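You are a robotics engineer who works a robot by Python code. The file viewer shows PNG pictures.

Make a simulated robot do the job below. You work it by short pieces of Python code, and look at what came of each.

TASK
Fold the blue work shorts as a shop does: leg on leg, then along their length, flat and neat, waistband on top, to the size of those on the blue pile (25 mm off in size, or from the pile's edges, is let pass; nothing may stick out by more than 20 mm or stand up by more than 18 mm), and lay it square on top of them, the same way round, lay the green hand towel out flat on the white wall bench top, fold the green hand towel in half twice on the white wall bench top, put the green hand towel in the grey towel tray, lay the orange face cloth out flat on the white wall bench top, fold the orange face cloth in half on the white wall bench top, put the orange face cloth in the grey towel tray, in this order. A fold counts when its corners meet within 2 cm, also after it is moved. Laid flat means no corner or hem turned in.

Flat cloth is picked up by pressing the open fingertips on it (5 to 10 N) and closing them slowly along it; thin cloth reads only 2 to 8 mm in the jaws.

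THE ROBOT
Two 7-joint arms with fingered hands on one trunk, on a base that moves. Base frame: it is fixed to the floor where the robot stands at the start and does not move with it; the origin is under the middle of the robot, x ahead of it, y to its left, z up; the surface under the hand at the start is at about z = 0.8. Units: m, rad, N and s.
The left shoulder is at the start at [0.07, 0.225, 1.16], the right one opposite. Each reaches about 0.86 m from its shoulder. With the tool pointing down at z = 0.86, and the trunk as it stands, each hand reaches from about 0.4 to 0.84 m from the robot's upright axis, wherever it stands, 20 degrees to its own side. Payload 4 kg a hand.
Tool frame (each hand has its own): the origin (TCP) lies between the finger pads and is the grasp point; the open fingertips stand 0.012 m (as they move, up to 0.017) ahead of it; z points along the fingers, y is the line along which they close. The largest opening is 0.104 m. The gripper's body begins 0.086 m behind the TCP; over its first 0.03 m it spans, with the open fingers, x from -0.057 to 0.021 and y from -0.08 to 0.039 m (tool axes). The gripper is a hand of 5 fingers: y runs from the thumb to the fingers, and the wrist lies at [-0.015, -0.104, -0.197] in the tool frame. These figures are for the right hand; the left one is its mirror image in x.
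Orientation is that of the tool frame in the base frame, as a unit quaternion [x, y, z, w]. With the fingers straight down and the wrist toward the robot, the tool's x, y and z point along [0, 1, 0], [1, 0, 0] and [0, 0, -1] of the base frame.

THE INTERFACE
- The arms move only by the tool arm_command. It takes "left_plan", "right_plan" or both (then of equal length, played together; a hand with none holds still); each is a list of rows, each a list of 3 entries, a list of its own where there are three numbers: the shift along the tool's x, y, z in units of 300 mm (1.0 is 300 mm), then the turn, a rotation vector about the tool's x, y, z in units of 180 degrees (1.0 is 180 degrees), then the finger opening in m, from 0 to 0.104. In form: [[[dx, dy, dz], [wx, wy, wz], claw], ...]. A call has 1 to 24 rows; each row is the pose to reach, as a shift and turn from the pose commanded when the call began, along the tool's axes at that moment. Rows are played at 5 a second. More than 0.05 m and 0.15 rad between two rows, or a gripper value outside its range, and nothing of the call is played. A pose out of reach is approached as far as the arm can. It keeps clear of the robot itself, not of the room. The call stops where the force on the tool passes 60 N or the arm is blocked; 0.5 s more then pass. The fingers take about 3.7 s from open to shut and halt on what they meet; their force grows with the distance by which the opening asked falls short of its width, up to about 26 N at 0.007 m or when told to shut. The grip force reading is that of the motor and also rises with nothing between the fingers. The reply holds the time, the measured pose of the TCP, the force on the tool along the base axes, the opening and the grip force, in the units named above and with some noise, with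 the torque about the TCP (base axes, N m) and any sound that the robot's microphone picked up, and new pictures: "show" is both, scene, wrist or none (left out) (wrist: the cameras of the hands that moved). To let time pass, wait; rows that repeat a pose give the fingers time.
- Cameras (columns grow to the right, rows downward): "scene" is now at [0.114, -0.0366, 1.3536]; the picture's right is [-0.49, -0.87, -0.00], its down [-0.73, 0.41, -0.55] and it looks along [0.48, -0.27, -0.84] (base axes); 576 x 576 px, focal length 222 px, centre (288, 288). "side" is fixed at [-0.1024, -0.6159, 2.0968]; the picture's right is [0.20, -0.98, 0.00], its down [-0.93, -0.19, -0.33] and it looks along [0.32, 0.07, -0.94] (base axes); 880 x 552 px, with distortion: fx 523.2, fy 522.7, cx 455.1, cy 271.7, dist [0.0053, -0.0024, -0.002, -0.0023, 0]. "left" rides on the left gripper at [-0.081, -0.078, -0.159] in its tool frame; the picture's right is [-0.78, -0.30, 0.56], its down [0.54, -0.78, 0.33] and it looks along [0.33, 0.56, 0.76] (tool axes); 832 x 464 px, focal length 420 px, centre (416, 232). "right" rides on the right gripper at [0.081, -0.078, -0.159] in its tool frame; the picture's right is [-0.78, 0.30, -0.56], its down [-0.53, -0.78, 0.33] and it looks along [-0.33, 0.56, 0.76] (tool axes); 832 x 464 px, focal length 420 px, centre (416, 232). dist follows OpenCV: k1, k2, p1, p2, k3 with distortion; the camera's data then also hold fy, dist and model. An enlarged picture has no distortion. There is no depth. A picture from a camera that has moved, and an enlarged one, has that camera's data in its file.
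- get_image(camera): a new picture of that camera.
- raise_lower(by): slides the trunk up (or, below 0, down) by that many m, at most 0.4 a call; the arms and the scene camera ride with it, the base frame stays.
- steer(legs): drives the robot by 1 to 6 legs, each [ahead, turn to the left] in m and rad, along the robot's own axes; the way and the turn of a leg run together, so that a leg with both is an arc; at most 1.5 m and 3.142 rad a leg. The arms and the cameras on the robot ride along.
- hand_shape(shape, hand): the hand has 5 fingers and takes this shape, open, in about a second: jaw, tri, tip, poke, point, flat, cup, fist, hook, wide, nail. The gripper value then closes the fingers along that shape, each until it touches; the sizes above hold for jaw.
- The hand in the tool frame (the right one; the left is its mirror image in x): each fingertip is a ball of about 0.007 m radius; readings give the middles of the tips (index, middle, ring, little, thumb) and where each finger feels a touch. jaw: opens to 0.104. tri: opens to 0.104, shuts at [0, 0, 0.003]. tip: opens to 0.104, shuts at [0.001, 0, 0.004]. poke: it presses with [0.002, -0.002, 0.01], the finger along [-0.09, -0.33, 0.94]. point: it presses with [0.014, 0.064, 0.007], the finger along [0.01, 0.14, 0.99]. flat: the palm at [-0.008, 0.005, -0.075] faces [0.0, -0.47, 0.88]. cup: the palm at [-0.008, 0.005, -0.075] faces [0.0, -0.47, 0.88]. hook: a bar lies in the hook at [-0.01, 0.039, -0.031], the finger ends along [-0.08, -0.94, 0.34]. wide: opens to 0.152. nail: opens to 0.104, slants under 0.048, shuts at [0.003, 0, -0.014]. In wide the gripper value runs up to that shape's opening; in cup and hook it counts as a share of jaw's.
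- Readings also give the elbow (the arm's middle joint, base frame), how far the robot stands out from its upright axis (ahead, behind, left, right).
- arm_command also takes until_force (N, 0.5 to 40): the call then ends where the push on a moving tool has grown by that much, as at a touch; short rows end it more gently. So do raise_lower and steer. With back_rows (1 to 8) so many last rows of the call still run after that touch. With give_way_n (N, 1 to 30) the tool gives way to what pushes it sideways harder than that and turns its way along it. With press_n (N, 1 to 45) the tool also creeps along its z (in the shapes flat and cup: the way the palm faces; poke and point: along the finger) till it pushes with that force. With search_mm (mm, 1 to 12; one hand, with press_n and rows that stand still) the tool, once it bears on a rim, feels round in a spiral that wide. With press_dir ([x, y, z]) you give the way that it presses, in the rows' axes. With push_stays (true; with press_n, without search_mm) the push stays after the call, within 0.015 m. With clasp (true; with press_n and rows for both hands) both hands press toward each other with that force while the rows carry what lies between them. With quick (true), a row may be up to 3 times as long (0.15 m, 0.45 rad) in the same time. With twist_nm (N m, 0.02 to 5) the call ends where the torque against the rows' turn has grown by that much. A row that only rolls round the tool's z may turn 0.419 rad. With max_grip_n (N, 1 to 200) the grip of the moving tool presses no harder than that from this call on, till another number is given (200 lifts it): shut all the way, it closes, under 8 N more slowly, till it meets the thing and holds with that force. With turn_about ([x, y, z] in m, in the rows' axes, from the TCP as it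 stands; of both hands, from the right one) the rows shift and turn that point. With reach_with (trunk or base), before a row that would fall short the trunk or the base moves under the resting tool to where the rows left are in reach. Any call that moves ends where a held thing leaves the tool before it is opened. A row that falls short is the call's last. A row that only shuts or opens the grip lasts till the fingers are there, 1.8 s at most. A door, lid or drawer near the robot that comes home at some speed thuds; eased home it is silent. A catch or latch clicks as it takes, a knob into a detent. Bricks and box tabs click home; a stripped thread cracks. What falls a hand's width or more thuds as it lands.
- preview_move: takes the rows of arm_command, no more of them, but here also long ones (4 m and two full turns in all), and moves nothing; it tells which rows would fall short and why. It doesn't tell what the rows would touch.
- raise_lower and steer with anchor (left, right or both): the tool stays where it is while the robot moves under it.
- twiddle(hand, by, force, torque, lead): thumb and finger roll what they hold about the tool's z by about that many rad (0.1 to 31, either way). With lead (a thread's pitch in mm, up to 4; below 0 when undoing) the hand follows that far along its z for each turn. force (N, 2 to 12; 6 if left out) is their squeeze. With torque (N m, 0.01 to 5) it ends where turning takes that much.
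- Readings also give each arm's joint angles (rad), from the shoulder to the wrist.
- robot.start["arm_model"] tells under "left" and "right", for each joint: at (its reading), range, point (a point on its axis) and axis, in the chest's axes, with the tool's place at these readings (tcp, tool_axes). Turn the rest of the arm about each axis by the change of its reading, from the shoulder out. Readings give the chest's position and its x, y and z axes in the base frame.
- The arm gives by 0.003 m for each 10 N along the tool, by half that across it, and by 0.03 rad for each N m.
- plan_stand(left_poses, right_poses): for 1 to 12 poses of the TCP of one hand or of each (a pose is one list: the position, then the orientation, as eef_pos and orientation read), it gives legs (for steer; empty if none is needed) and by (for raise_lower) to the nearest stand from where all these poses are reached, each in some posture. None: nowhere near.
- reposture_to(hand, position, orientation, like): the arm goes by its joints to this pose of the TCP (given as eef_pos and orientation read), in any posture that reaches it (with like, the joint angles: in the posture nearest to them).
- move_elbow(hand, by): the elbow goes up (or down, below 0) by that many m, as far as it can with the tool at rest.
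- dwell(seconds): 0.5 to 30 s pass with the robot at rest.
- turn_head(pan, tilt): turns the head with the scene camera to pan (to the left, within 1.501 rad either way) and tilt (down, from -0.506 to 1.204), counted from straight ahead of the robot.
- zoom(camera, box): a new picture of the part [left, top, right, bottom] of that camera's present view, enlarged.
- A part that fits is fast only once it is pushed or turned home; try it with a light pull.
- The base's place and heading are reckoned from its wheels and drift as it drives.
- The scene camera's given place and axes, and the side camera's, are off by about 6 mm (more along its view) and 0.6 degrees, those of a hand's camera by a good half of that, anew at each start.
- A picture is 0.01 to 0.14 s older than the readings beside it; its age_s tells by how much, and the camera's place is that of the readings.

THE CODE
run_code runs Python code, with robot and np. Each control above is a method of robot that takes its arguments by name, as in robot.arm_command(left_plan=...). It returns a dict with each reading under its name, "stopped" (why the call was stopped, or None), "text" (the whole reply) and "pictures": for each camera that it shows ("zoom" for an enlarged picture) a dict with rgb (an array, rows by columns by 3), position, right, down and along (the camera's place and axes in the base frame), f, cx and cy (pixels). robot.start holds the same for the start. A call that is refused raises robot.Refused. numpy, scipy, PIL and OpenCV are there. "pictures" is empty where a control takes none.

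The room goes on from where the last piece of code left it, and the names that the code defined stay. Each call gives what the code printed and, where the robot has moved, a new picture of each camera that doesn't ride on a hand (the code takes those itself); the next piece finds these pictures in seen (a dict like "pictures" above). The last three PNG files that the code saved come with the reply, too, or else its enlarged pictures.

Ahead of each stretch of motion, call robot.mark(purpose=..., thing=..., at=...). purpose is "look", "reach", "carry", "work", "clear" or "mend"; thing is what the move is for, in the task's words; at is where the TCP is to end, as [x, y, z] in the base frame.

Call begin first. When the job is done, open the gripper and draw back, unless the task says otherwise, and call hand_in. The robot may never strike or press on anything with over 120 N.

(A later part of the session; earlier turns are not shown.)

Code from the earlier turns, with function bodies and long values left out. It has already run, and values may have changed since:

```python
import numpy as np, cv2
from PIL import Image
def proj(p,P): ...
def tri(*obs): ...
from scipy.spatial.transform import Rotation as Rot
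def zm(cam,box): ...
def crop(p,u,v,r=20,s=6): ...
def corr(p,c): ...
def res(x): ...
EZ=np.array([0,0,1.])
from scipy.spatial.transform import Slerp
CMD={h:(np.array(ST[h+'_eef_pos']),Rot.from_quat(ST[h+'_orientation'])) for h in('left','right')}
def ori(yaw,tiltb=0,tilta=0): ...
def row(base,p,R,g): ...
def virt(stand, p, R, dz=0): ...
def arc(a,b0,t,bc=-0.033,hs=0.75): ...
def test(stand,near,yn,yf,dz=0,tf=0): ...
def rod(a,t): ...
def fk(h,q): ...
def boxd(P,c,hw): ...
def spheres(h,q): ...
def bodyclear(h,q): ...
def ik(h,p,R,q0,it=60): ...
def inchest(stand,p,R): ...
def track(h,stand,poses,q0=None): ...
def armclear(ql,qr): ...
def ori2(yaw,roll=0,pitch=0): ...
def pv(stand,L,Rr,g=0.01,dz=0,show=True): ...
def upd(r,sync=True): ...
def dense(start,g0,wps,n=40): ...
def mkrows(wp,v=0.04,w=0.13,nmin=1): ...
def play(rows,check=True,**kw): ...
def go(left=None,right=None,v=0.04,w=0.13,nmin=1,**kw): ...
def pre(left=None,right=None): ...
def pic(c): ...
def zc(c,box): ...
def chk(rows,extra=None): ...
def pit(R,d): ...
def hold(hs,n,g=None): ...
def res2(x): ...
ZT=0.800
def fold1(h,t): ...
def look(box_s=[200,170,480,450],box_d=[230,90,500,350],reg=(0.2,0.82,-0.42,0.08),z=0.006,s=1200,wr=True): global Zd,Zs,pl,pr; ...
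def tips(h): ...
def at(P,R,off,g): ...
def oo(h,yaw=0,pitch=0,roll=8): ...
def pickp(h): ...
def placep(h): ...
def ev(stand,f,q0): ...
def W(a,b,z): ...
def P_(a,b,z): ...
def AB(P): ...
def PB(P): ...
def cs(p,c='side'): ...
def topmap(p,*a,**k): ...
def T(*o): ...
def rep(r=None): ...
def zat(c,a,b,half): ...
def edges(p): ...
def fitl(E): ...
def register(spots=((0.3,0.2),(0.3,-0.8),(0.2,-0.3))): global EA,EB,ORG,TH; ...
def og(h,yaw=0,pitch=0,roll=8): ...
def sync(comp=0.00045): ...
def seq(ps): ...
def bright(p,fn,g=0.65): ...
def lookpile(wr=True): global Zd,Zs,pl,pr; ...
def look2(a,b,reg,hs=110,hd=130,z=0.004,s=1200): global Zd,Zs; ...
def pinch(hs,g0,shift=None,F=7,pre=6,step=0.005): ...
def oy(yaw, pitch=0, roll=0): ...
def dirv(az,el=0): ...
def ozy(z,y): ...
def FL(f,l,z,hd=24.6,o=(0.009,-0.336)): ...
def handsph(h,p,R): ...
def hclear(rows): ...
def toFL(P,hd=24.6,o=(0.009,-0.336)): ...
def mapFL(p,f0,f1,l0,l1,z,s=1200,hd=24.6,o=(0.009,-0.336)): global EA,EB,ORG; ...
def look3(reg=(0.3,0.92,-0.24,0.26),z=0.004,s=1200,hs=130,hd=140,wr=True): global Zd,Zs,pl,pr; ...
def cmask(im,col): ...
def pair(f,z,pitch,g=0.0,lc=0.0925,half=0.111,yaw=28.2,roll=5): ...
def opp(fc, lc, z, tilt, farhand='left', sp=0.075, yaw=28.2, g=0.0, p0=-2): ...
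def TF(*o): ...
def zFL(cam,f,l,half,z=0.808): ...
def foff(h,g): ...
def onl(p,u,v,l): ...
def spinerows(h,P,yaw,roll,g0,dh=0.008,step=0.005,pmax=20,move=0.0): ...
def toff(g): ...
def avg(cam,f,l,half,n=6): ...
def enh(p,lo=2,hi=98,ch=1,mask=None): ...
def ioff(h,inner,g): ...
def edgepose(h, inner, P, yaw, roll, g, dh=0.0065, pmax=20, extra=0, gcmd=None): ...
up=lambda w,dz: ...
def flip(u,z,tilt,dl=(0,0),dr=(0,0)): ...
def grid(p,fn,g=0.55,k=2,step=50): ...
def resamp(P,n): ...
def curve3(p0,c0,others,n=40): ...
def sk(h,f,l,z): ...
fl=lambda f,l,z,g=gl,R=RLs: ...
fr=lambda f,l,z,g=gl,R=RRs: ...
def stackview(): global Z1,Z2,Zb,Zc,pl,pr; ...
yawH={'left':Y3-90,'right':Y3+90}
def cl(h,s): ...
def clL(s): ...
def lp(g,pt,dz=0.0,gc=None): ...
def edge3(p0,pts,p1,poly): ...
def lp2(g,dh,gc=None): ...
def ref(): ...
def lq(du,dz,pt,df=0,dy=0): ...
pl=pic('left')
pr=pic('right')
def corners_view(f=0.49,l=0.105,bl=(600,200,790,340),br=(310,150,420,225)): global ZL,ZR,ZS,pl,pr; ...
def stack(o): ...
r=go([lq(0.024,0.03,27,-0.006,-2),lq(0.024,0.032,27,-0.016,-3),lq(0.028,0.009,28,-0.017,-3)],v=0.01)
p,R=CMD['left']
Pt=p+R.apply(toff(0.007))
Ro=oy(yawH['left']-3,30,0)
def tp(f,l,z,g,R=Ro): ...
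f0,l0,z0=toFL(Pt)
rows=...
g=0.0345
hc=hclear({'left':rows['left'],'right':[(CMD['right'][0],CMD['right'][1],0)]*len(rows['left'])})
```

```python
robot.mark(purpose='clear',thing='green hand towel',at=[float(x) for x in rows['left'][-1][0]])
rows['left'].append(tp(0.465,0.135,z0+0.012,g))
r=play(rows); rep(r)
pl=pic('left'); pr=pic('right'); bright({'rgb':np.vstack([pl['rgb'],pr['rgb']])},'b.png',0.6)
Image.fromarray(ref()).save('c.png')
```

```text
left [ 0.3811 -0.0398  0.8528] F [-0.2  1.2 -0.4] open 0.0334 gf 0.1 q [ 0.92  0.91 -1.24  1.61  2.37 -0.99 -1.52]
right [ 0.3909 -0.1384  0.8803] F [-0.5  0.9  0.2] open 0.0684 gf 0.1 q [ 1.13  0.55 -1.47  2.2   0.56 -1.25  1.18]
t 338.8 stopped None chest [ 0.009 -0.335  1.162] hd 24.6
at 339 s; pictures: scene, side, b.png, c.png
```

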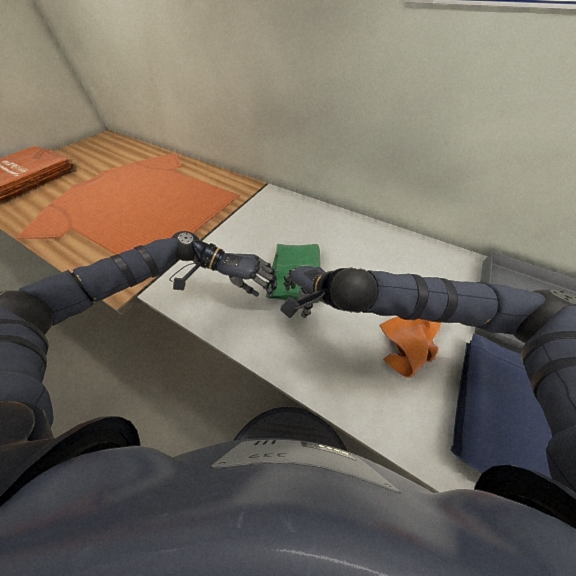

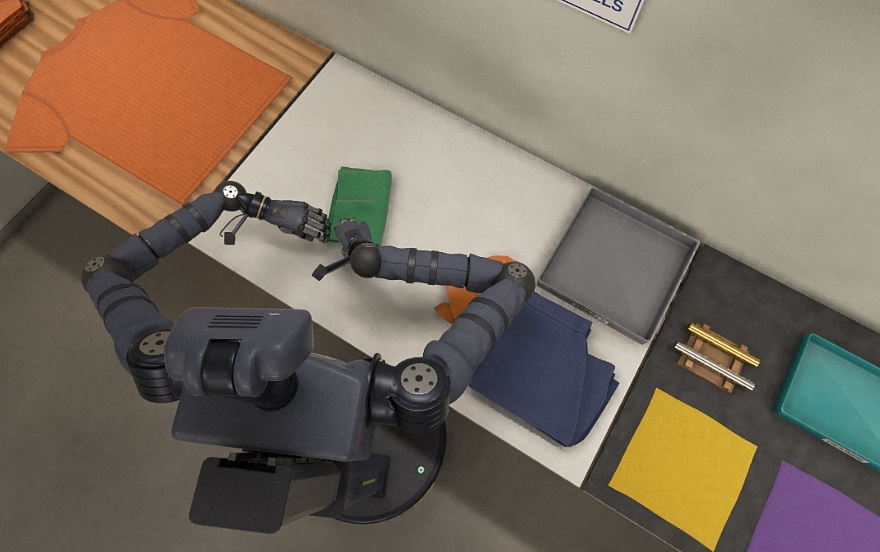

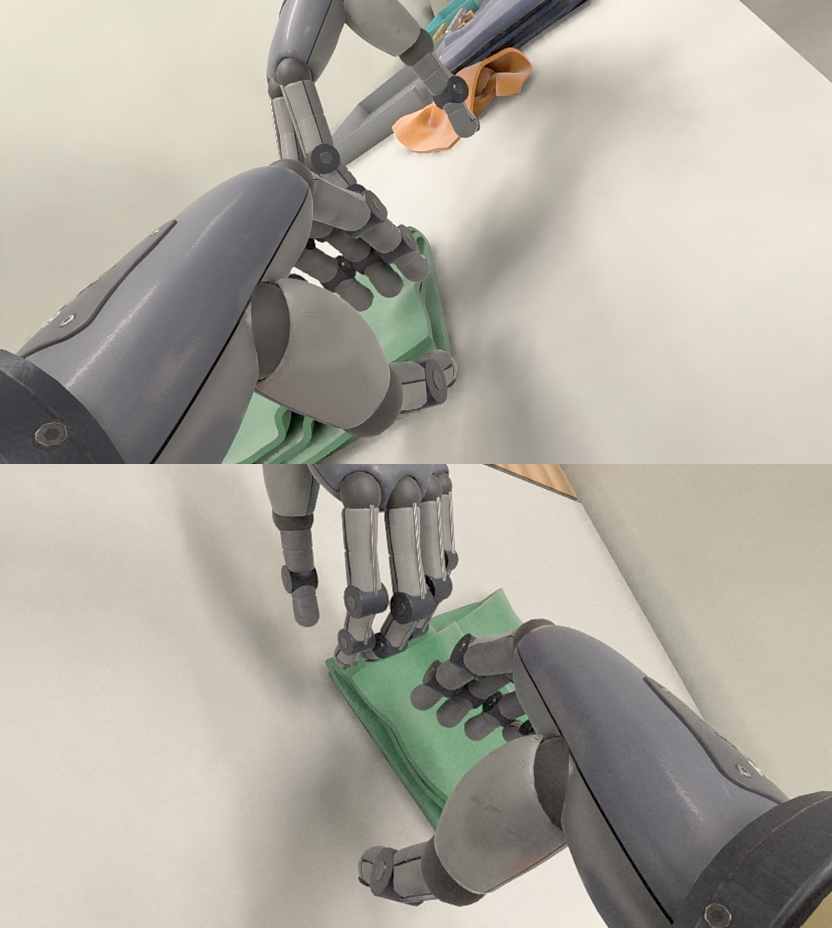

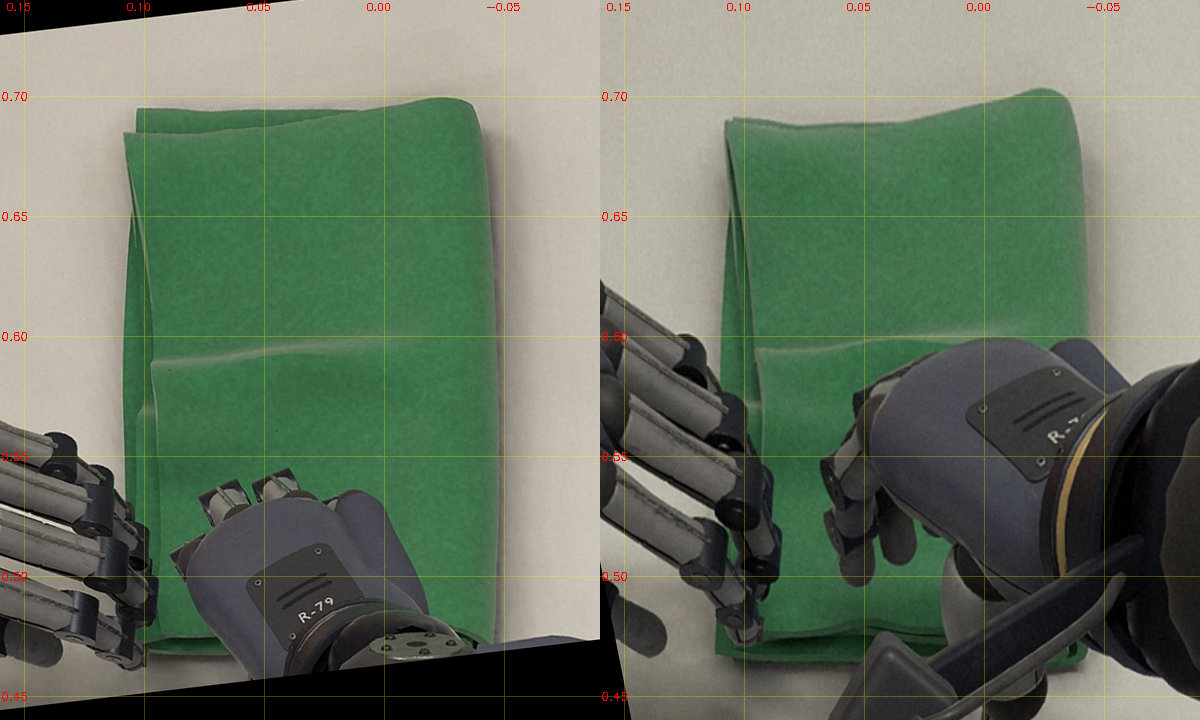

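```python
Y4=22.0
PuR=FL(0.596,0.012,0.825); gR=0.062
wR=edgepose('right','f',PuR,Y4+90,0,gR,dh=0.016,pmax=30)
L=[(FL(0.48,0.16,0.875),oy(-70,24,0),0.04),(FL(0.56,0.195,0.885),oy(-70,18,0),0.05)]
Rr=[(FL(0.50,-0.02,0.895),oy(85,8,3),0.066),up(wR,0.055)]
rows=mkrows({'left':L,'right':Rr},v=0.03); hc=hclear(rows); print(hc); assert hc.min()>0.012
robot.mark(purpose='reach',thing='green hand towel',at=[float(x) for x in Rr[-1][0]])
r=play(rows); rep(r)
def zw(cam,P,half):
    p=pic(cam); u,v=proj(p,P); k=832/464; u=np.clip(u,half*k,832-half*k); v=np.clip(v,half,464-half); return zc(cam,[int(u-half*k),int(v-half),int(u+half*k),int(v+half)])
Pc=FL(0.478,0.105,0.812)
ZL=zw('left',Pc,55); ZR=zw('right',Pc,50); ZS=zFL('scene',0.478,0.10,10,z=0.815)
bright({'rgb':np.hstack([ZL['rgb'],ZS['rgb'][:464]])},'a.png',0.55); bright(ZR,'b.png',0.55)
Image.fromarray(ref()).save('c.png')
```

```text
[0.064 0.082 0.099 0.111 0.121 0.13  0.137 0.143]
left [0.4363 0.0736 0.8845] F [ 1.3  1.3 -0.4] open 0.0498 gf 0.1 q [ 1.17  0.81 -1.27  1.23  2.27 -1.27 -1.46]
right [ 0.5491 -0.1164  0.8749] F [-0.5  0.   0.1] open 0.0616 gf 0.0 q [ 1.22  0.51 -1.35  1.29  1.98 -0.96 -1.02]
t 341.5 stopped None chest [ 0.009 -0.336  1.162] hd 24.6
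at 342 s; pictures: scene, side, a.png, b.png, c.png
```

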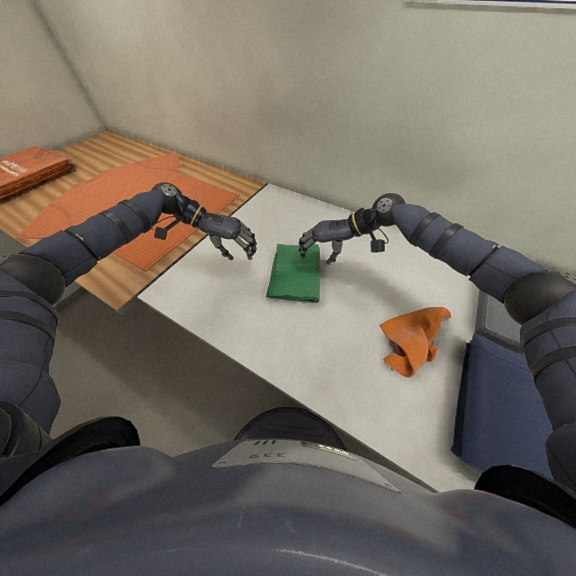

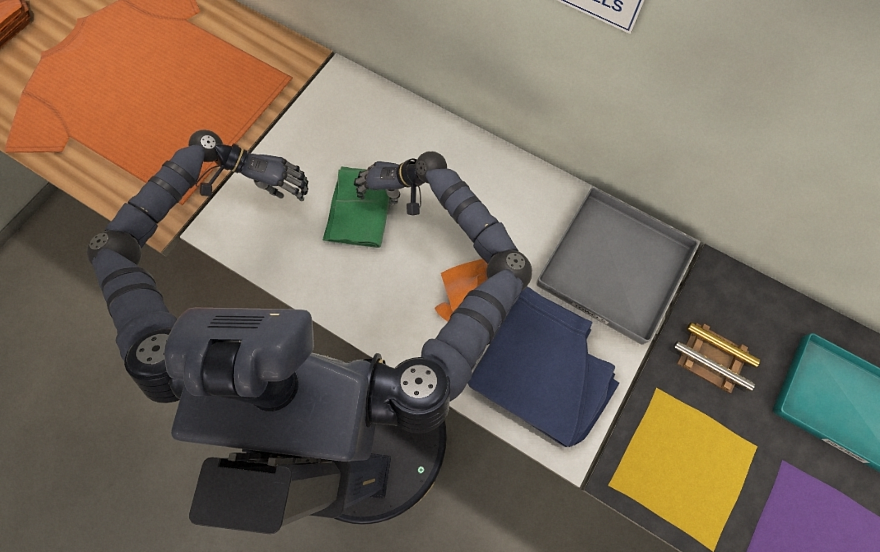

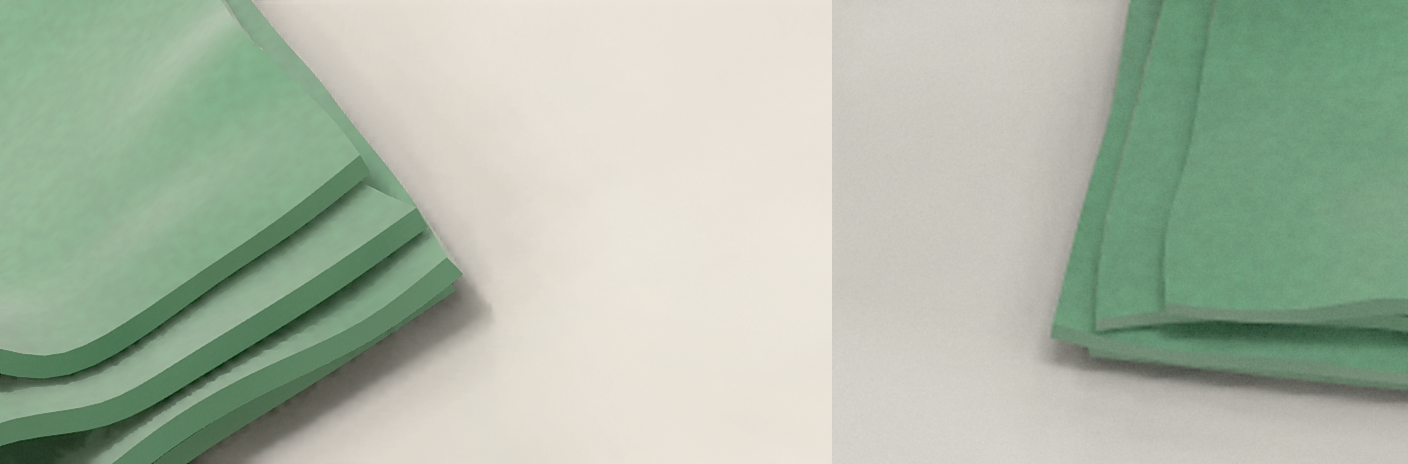

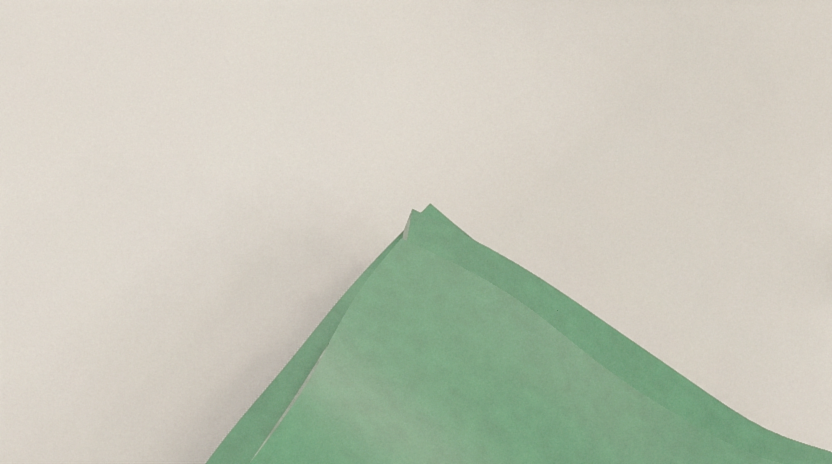

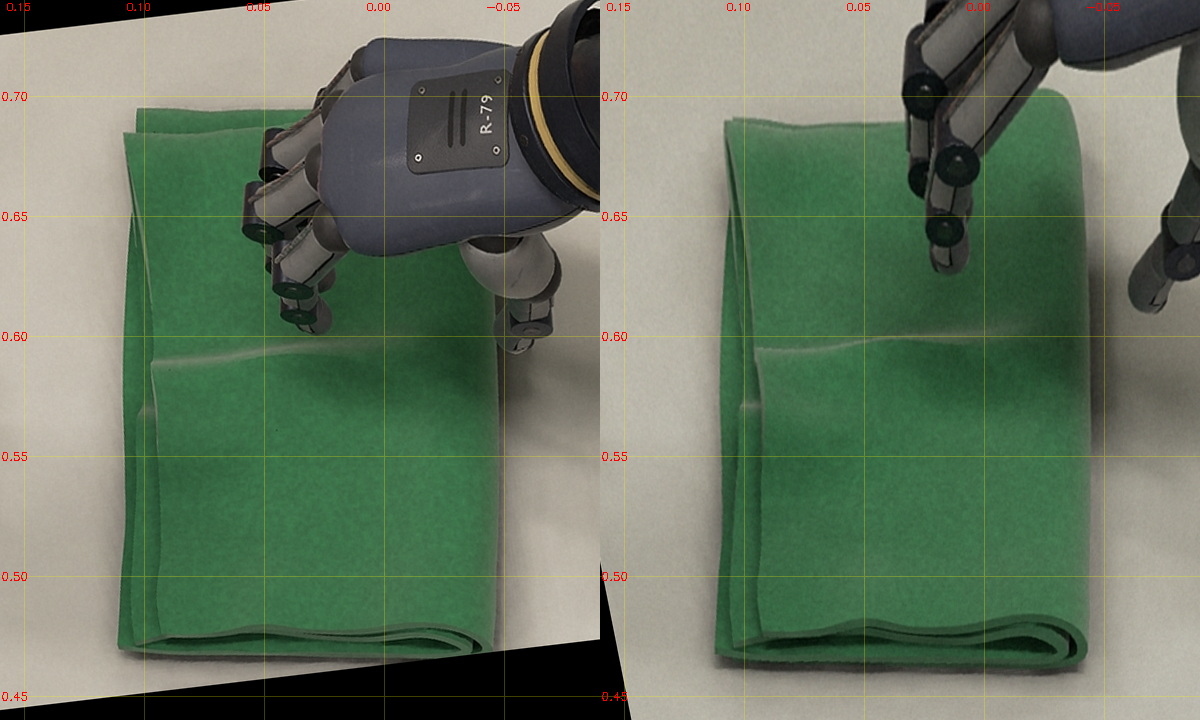

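```python
S1=stack({'Ain':((1053-832,332),(454,265),None),'Bin':((1096-832,325),(419,218),None),'Bout':((1165-832,312),(364,166),None),'Aout':((1090-832,352),(455,284),None)})
Z3=zFL('side',0.69,0.09,10,z=0.82); Z4=zFL('scene',0.69,0.09,10,z=0.82); Z5=zw('left',FL(0.69,0.10,0.82),70)
bright({'rgb':np.hstack([Z4['rgb'][:548],Z3['rgb'][:548]])},'c.png',0.6); bright(pic('left'),'a.png',0.6)
```

```text
Ain [0.475  0.1125 0.808 ] [0.0018 0.0018]
Bin [0.4747 0.104  0.8125] [0.002 0.002]
Bout [0.4762 0.0912 0.8169] [0.0022 0.0022]
Aout [0.4766 0.1067 0.7992] [0.0015 0.0015]
{'Ain-Bin': 8.4, 'Ain-Bout': 21.3, 'Ain-Aout': 6.0, 'Bin-Bout': 12.9, 'Bin-Aout': 3.2, 'Bout-Aout': 15.5}
at 342 s; pictures: c.png, a.png
```

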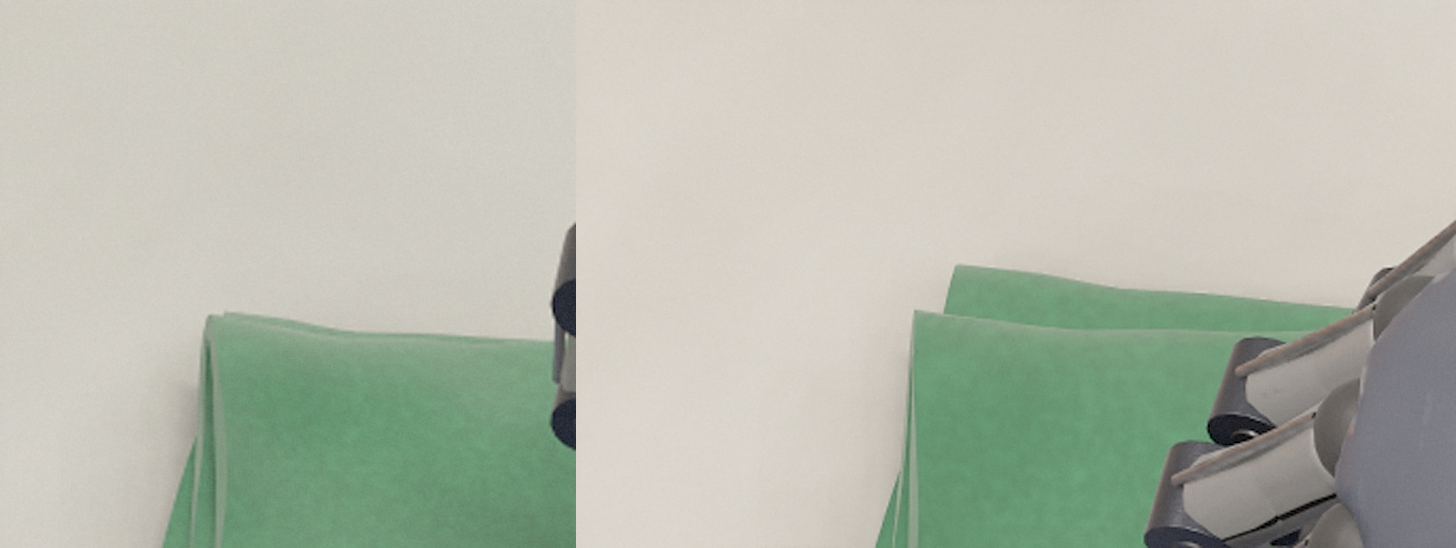

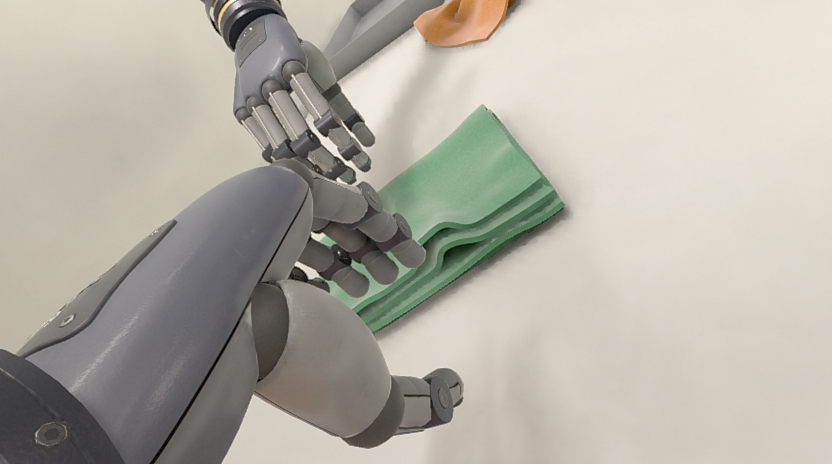

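```python
ZL2=zw('left',FL(0.52,0.10,0.815),62); ZS2=zFL('scene',0.52,0.10,16,z=0.815)
grid(ZL2,'a.png',k=1); grid(ZS2,'b.png',k=1)
```

```text
at 342 s; pictures: a.png, b.png
```

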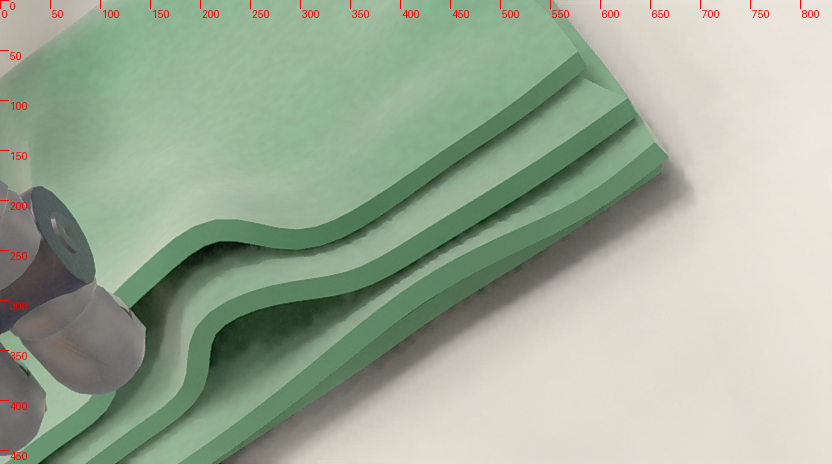

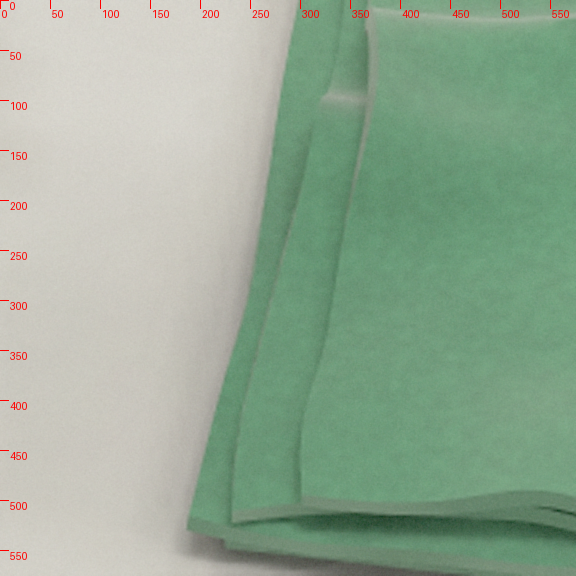

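```python
print('Ain');edge3(ZL2,[(230,438),(330,363),(420,288),(500,243),(580,207)],ZS2,[(298,0),(275,130),(255,260),(245,320),(215,430),(190,525)])
print('Bin');edge3(ZL2,[(190,390),(205,328),(260,299),(350,279),(440,228),(540,166)],ZS2,[(343,10),(330,90),(318,105),(300,180),(275,280),(250,370),(236,450),(233,515)])
print('Bout');edge3(ZL2,[(140,285),(220,230),(300,238),(400,190),(500,120)],ZS2,[(368,20),(374,70),(365,140),(345,240),(325,340),(305,420),(302,500)])
```

```text
Ain
[0.571  0.1107 0.81  ] 0.2 | [0.5467 0.11   0.8105] 0.4 | [0.5248 0.1089 0.812 ] 1.6 | [0.5084 0.1097 0.8105] 1.3 | [0.4934 0.1117 0.8085] 0.9 | 
Bin
[0.5731 0.1    0.8165] 0.6 | [0.562  0.0989 0.826 ] 1.3 | [0.5497 0.1009 0.8255] 1.4 | [0.5343 0.103  0.8185] 0.6 | [0.5153 0.1048 0.8175] 1.4 | [0.4946 0.1057 0.8165] 1.3 | 
Bout
[0.5673 0.0903 0.837 ] 0.3 | [0.5488 0.0888 0.835 ] 0.4 | [0.5384 0.0907 0.8235] 0.6 | [0.518  0.0918 0.8195] 1.1 | [0.4956 0.0935 0.8205] 1.4 |
at 342 s; pictures: none, as the robot has not moved
```

```python
yawH['left']=23-90
PuL=FL(0.510,0.052,0.8275)
w0=lp2(0.060,0.0045)
L=[(FL(0.53,0.14,0.88),oy(-68,10,3),0.056),up(w0,0.03),w0]
p,R=CMD['right']
Rr=[(p+dirv(112)*-0.04+EZ*0.003,R,gR),(p+dirv(112)*-0.065+dirv(22)*0.008,R,gR),(p+dirv(112)*-0.07+dirv(22)*0.01,R,gR)]
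rows=mkrows({'left':L,'right':Rr},v=0.025); hc=hclear(rows); print(hc); assert hc.min()>0.012
robot.mark(purpose='mend',thing='green hand towel',at=[float(x) for x in w0[0]])
r=play(rows); print([toFL(t).round(4) for t in tips('left')])
zt=toFL(tips('left')[4])[2]; dh=0.0045+(zt-0.8228); print(dh)
rows={'left':[lp2(g,dh) for g in np.linspace(0.056,0.020,8)]}
r=play(rows); rep(r); print([toFL(t).round(4) for t in tips('left')])
pl=pic('left'); pr=pic('right'); bright({'rgb':np.vstack([pl['rgb'],pr['rgb']])},'b.png',0.6)
Z1=zc('left',[340,190,620,420]); bright(Z1,'a.png',0.6)
Zb=zFL('scene',0.50,0.07,20,z=0.82); Zc=zFL('side',0.50,0.07,20,z=0.82); bright({'rgb':np.hstack([Zb['rgb'][:548],Zc['rgb'][:548]])},'c.png',0.55)
```

```text
[0.139 0.134 0.128 0.121 0.117 0.12  0.126]
[array([0.4924, 0.052 , 0.824 ]), array([0.5096, 0.0514, 0.8261]), array([0.5256, 0.0513, 0.8315]), array([0.5399, 0.0507, 0.8455]), array([0.5011, 0.127 , 0.8225])]
0.004171874056312304
left [ 0.4334 -0.0646  0.8285] F [0.5 1.9 1.5] open 0.0179 gf 3.8 q [ 1.17  0.75 -1.48  1.71  1.74 -0.79 -0.9 ]
right [ 0.5842 -0.1778  0.875 ] F [-0.9  0.9  0.7] open 0.0616 gf 0.0 q [ 1.2   0.63 -1.31  1.26  2.06 -1.05 -1.15]
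t 345.8 stopped None chest [ 0.009 -0.336  1.162] hd 24.6
[array([0.4941, 0.0557, 0.8267]), array([0.5102, 0.0534, 0.8292]), array([0.5253, 0.0564, 0.8313]), array([0.5399, 0.0562, 0.8467]), array([0.4977, 0.075 , 0.8281])]
at 346 s; pictures: scene, side, b.png, a.png, c.png
```

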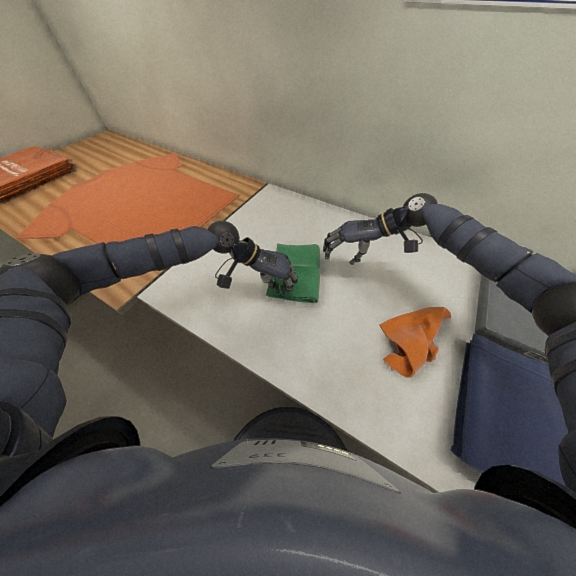

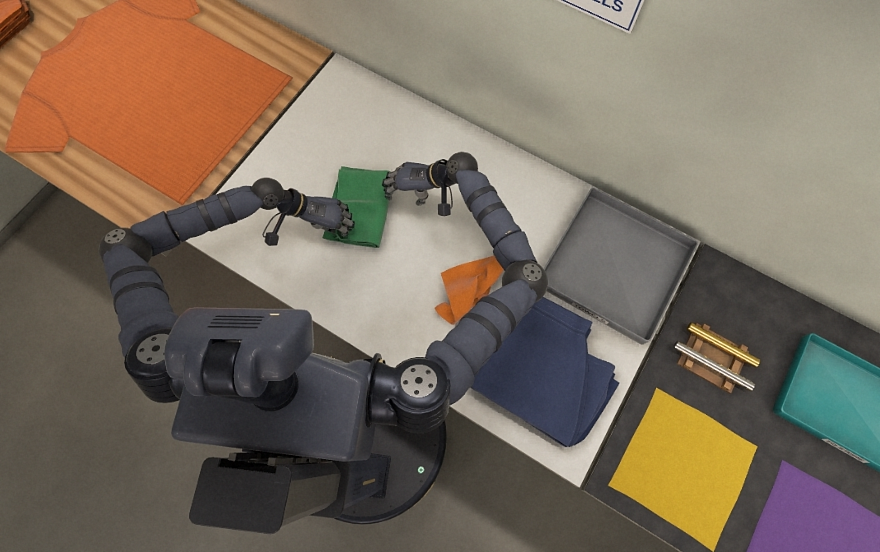

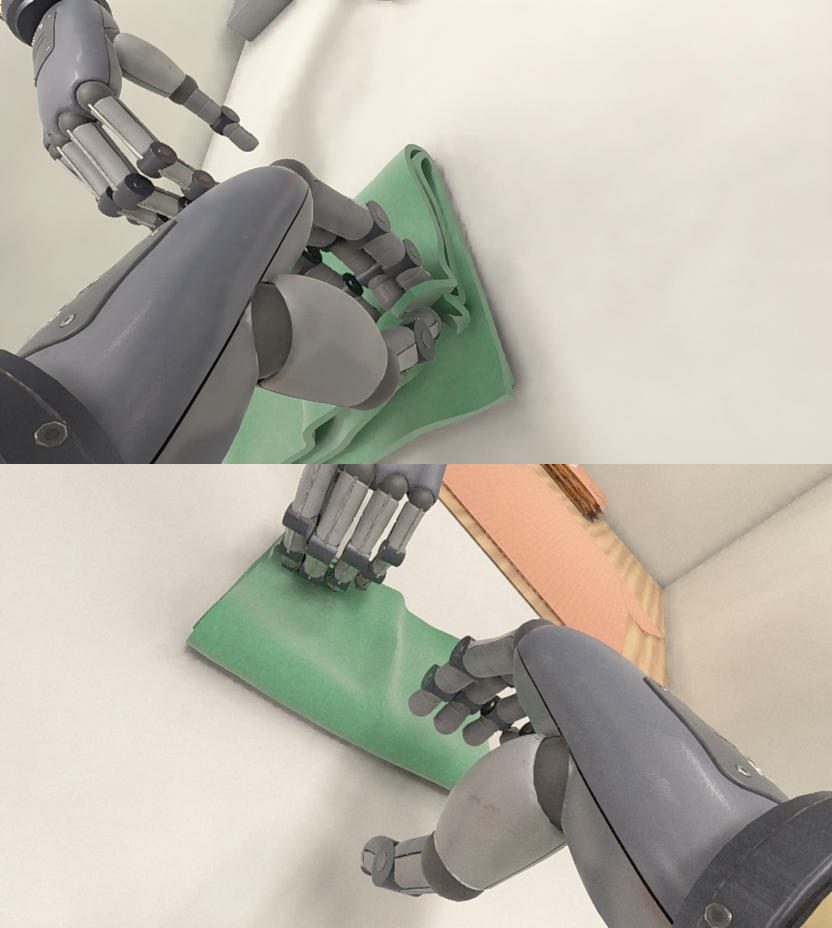

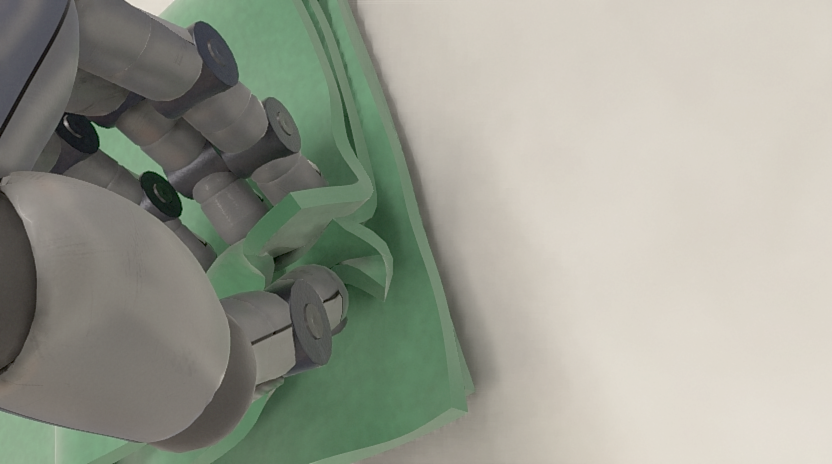

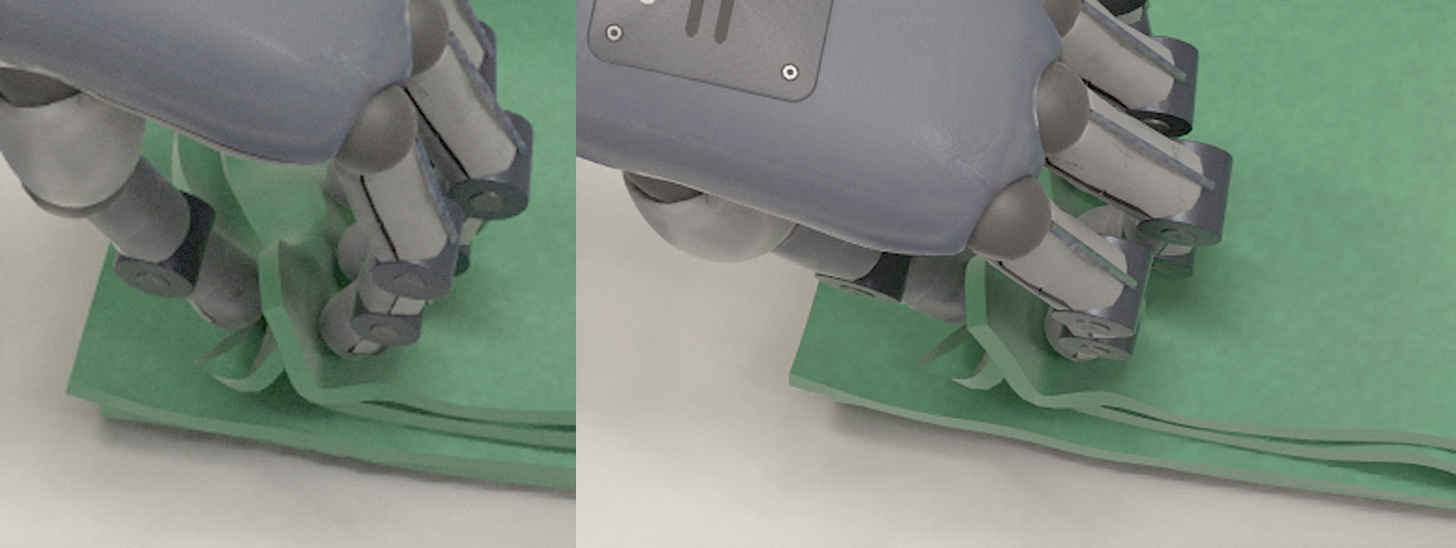

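```python
def ref2():
    Zs=zFL('scene',0.50,0.035,26,z=0.82); Zd=zFL('side',0.50,0.035,26,z=0.82)
    return np.hstack([mapFL(p,0.44,0.56,-0.07,0.15,ZT+0.012,3400) for p in (Zd,Zs)])
M0=ref2()
pt0=float(np.degrees(np.arcsin(dh/0.035)))
rows={'left':[lp(0.019,pt0,0,g) for g in (0.015,0.012,0.012)]}
r=play(rows); print(r['left_opening'],r['left_gripper_force'])
Yq=23
def lq(du,dz,pt,df=0,dy=0): 
    p,R,_=at(PuL+dirv(Yq+90)*du+dirv(Yq)*df+EZ*dz,oy(yawH['left']+dy,pt,6),foff('left',0.019),0); return (p,R,0.012)
r=go([lq(-0.002,0.02,pt0),lq(-0.002,0.042,pt0+3),lq(0.010,0.03,pt0+6),lq(0.016,0.012,pt0+8),lq(0.015,0.003,pt0+8)],v=0.012); rep(r)
M1=ref2(); Image.fromarray(np.vstack([M0,M1])).save('c.png')
Z1=zc('left',[340,150,620,420]); bright(Z1,'a.png',0.6)
```

```text
0.0122 2.1
left [ 0.4276 -0.0511  0.829 ] F [0.1 0.  2.7] open 0.0057 gf 0.5 q [ 1.06  0.82 -1.38  1.68  1.94 -0.77 -1.13]
right [ 0.5845 -0.1779  0.8752] F [-0.6  0.6  1. ] open 0.0616 gf 0.1 q [ 1.2   0.63 -1.31  1.26  2.06 -1.05 -1.15]
t 349.7 stopped None chest [ 0.009 -0.336  1.162] hd 24.6
at 350 s; pictures: scene, side, c.png, a.png
```

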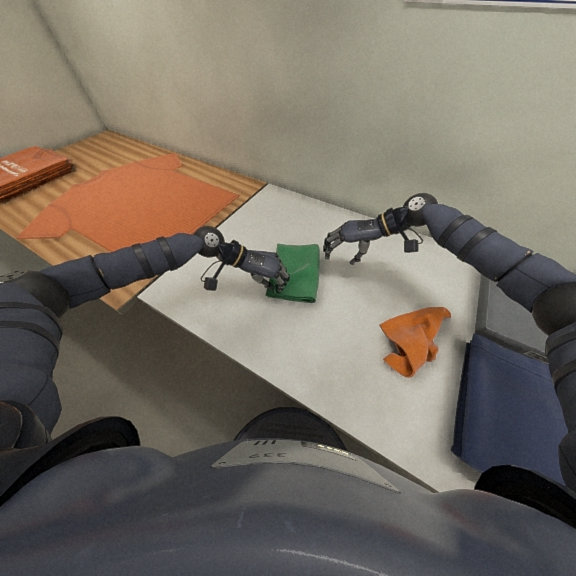

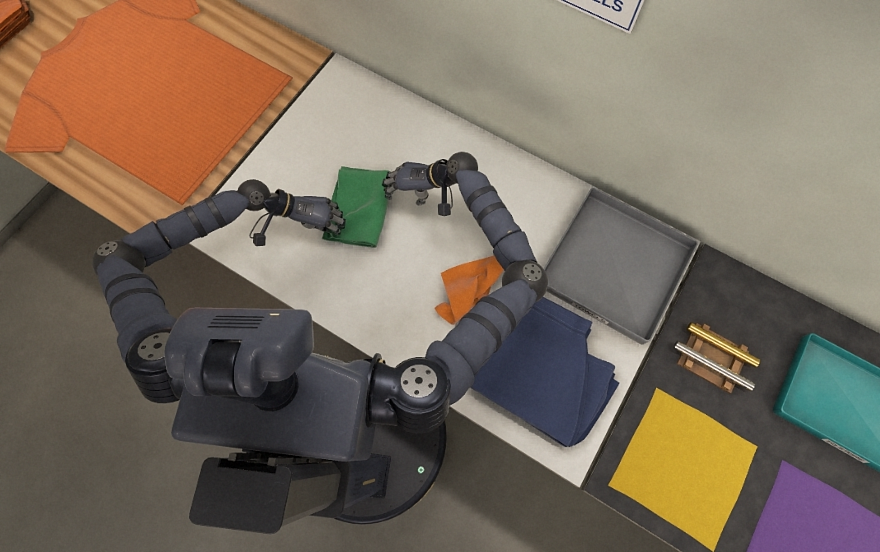

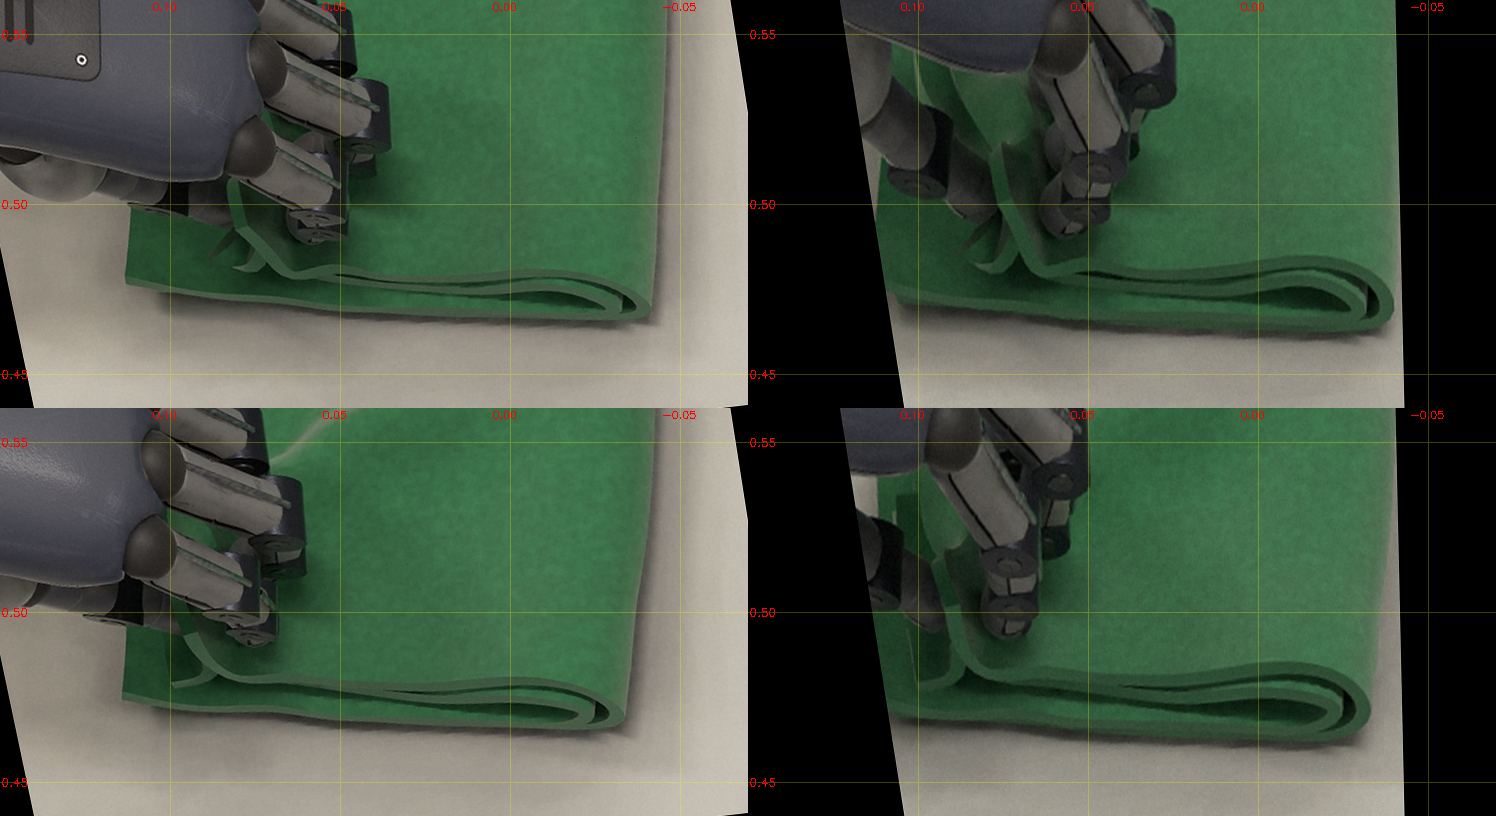

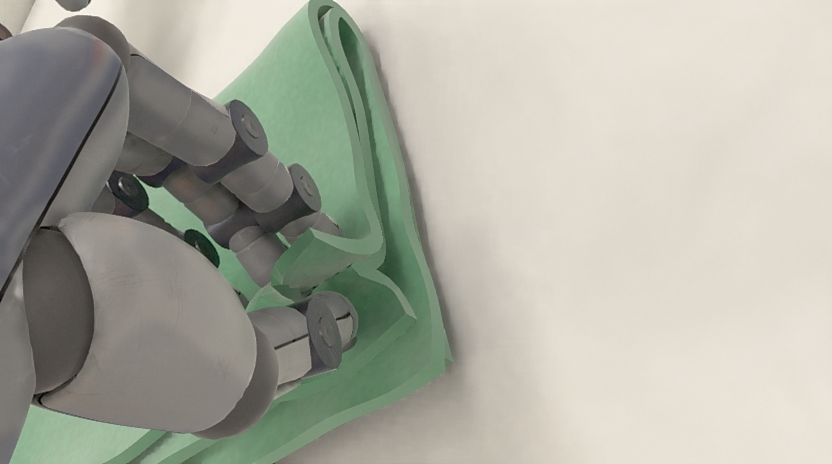

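```python
print([toFL(t).round(4) for t in tips('left')])
Pq=PuL+dirv(Yq+90)*0.015+EZ*0.003
rows={'left':[]}
for g in np.linspace(0.017,0.052,8):
    pt=np.degrees(np.arcsin(0.005/(0.015+g))); rows['left'].append(at(Pq+EZ*0.001,oy(yawH['left'],pt,6),foff('left',max(g,0.019)),g))
r=play(rows)
p,R=CMD['left']
robot.mark(purpose='clear',thing='green hand towel',at=[float(x) for x in FL(0.56,0.195,0.885)])
Rr=[(CMD['right'][0]+(up(wR,0.055)[0]-CMD['right'][0])*s,wR[1],gR) for s in (0.1,0.5,1)]
r=go([(p+EZ*0.025+dirv(113)*0.008,R,0.052),(FL(0.525,0.15,0.88),oy(-69,12,3),0.05),(FL(0.56,0.195,0.885),oy(-70,18,0),0.05)],Rr,v=0.03); rep(r)
Pc=FL(0.478,0.108,0.812)
ZL=zw('left',Pc,55); ZS=zFL('scene',0.478,0.10,10,z=0.815)
bright({'rgb':np.hstack([ZL['rgb'],ZS['rgb'][:464]])},'a.png',0.55)
Image.fromarray(ref()).save('c.png')
```

```text
[array([0.4932, 0.0716, 0.8269]), array([0.5106, 0.0707, 0.8291]), array([0.5259, 0.0791, 0.8334]), array([0.5407, 0.0803, 0.8475]), array([0.4995, 0.0943, 0.8235])]
left [0.4357 0.0742 0.8853] F [0.8 0.2 1.2] open 0.0498 gf 0.1 q [ 1.17  0.82 -1.27  1.24  2.27 -1.26 -1.47]
right [ 0.549  -0.1172  0.8756] F [-0.4 -0.1  0.7] open 0.0616 gf 0.1 q [ 1.23  0.51 -1.37  1.29  2.   -0.95 -1.03]
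t 353.4 stopped None chest [ 0.009 -0.336  1.162] hd 24.6
at 353 s; pictures: scene, side, a.png, c.png
```

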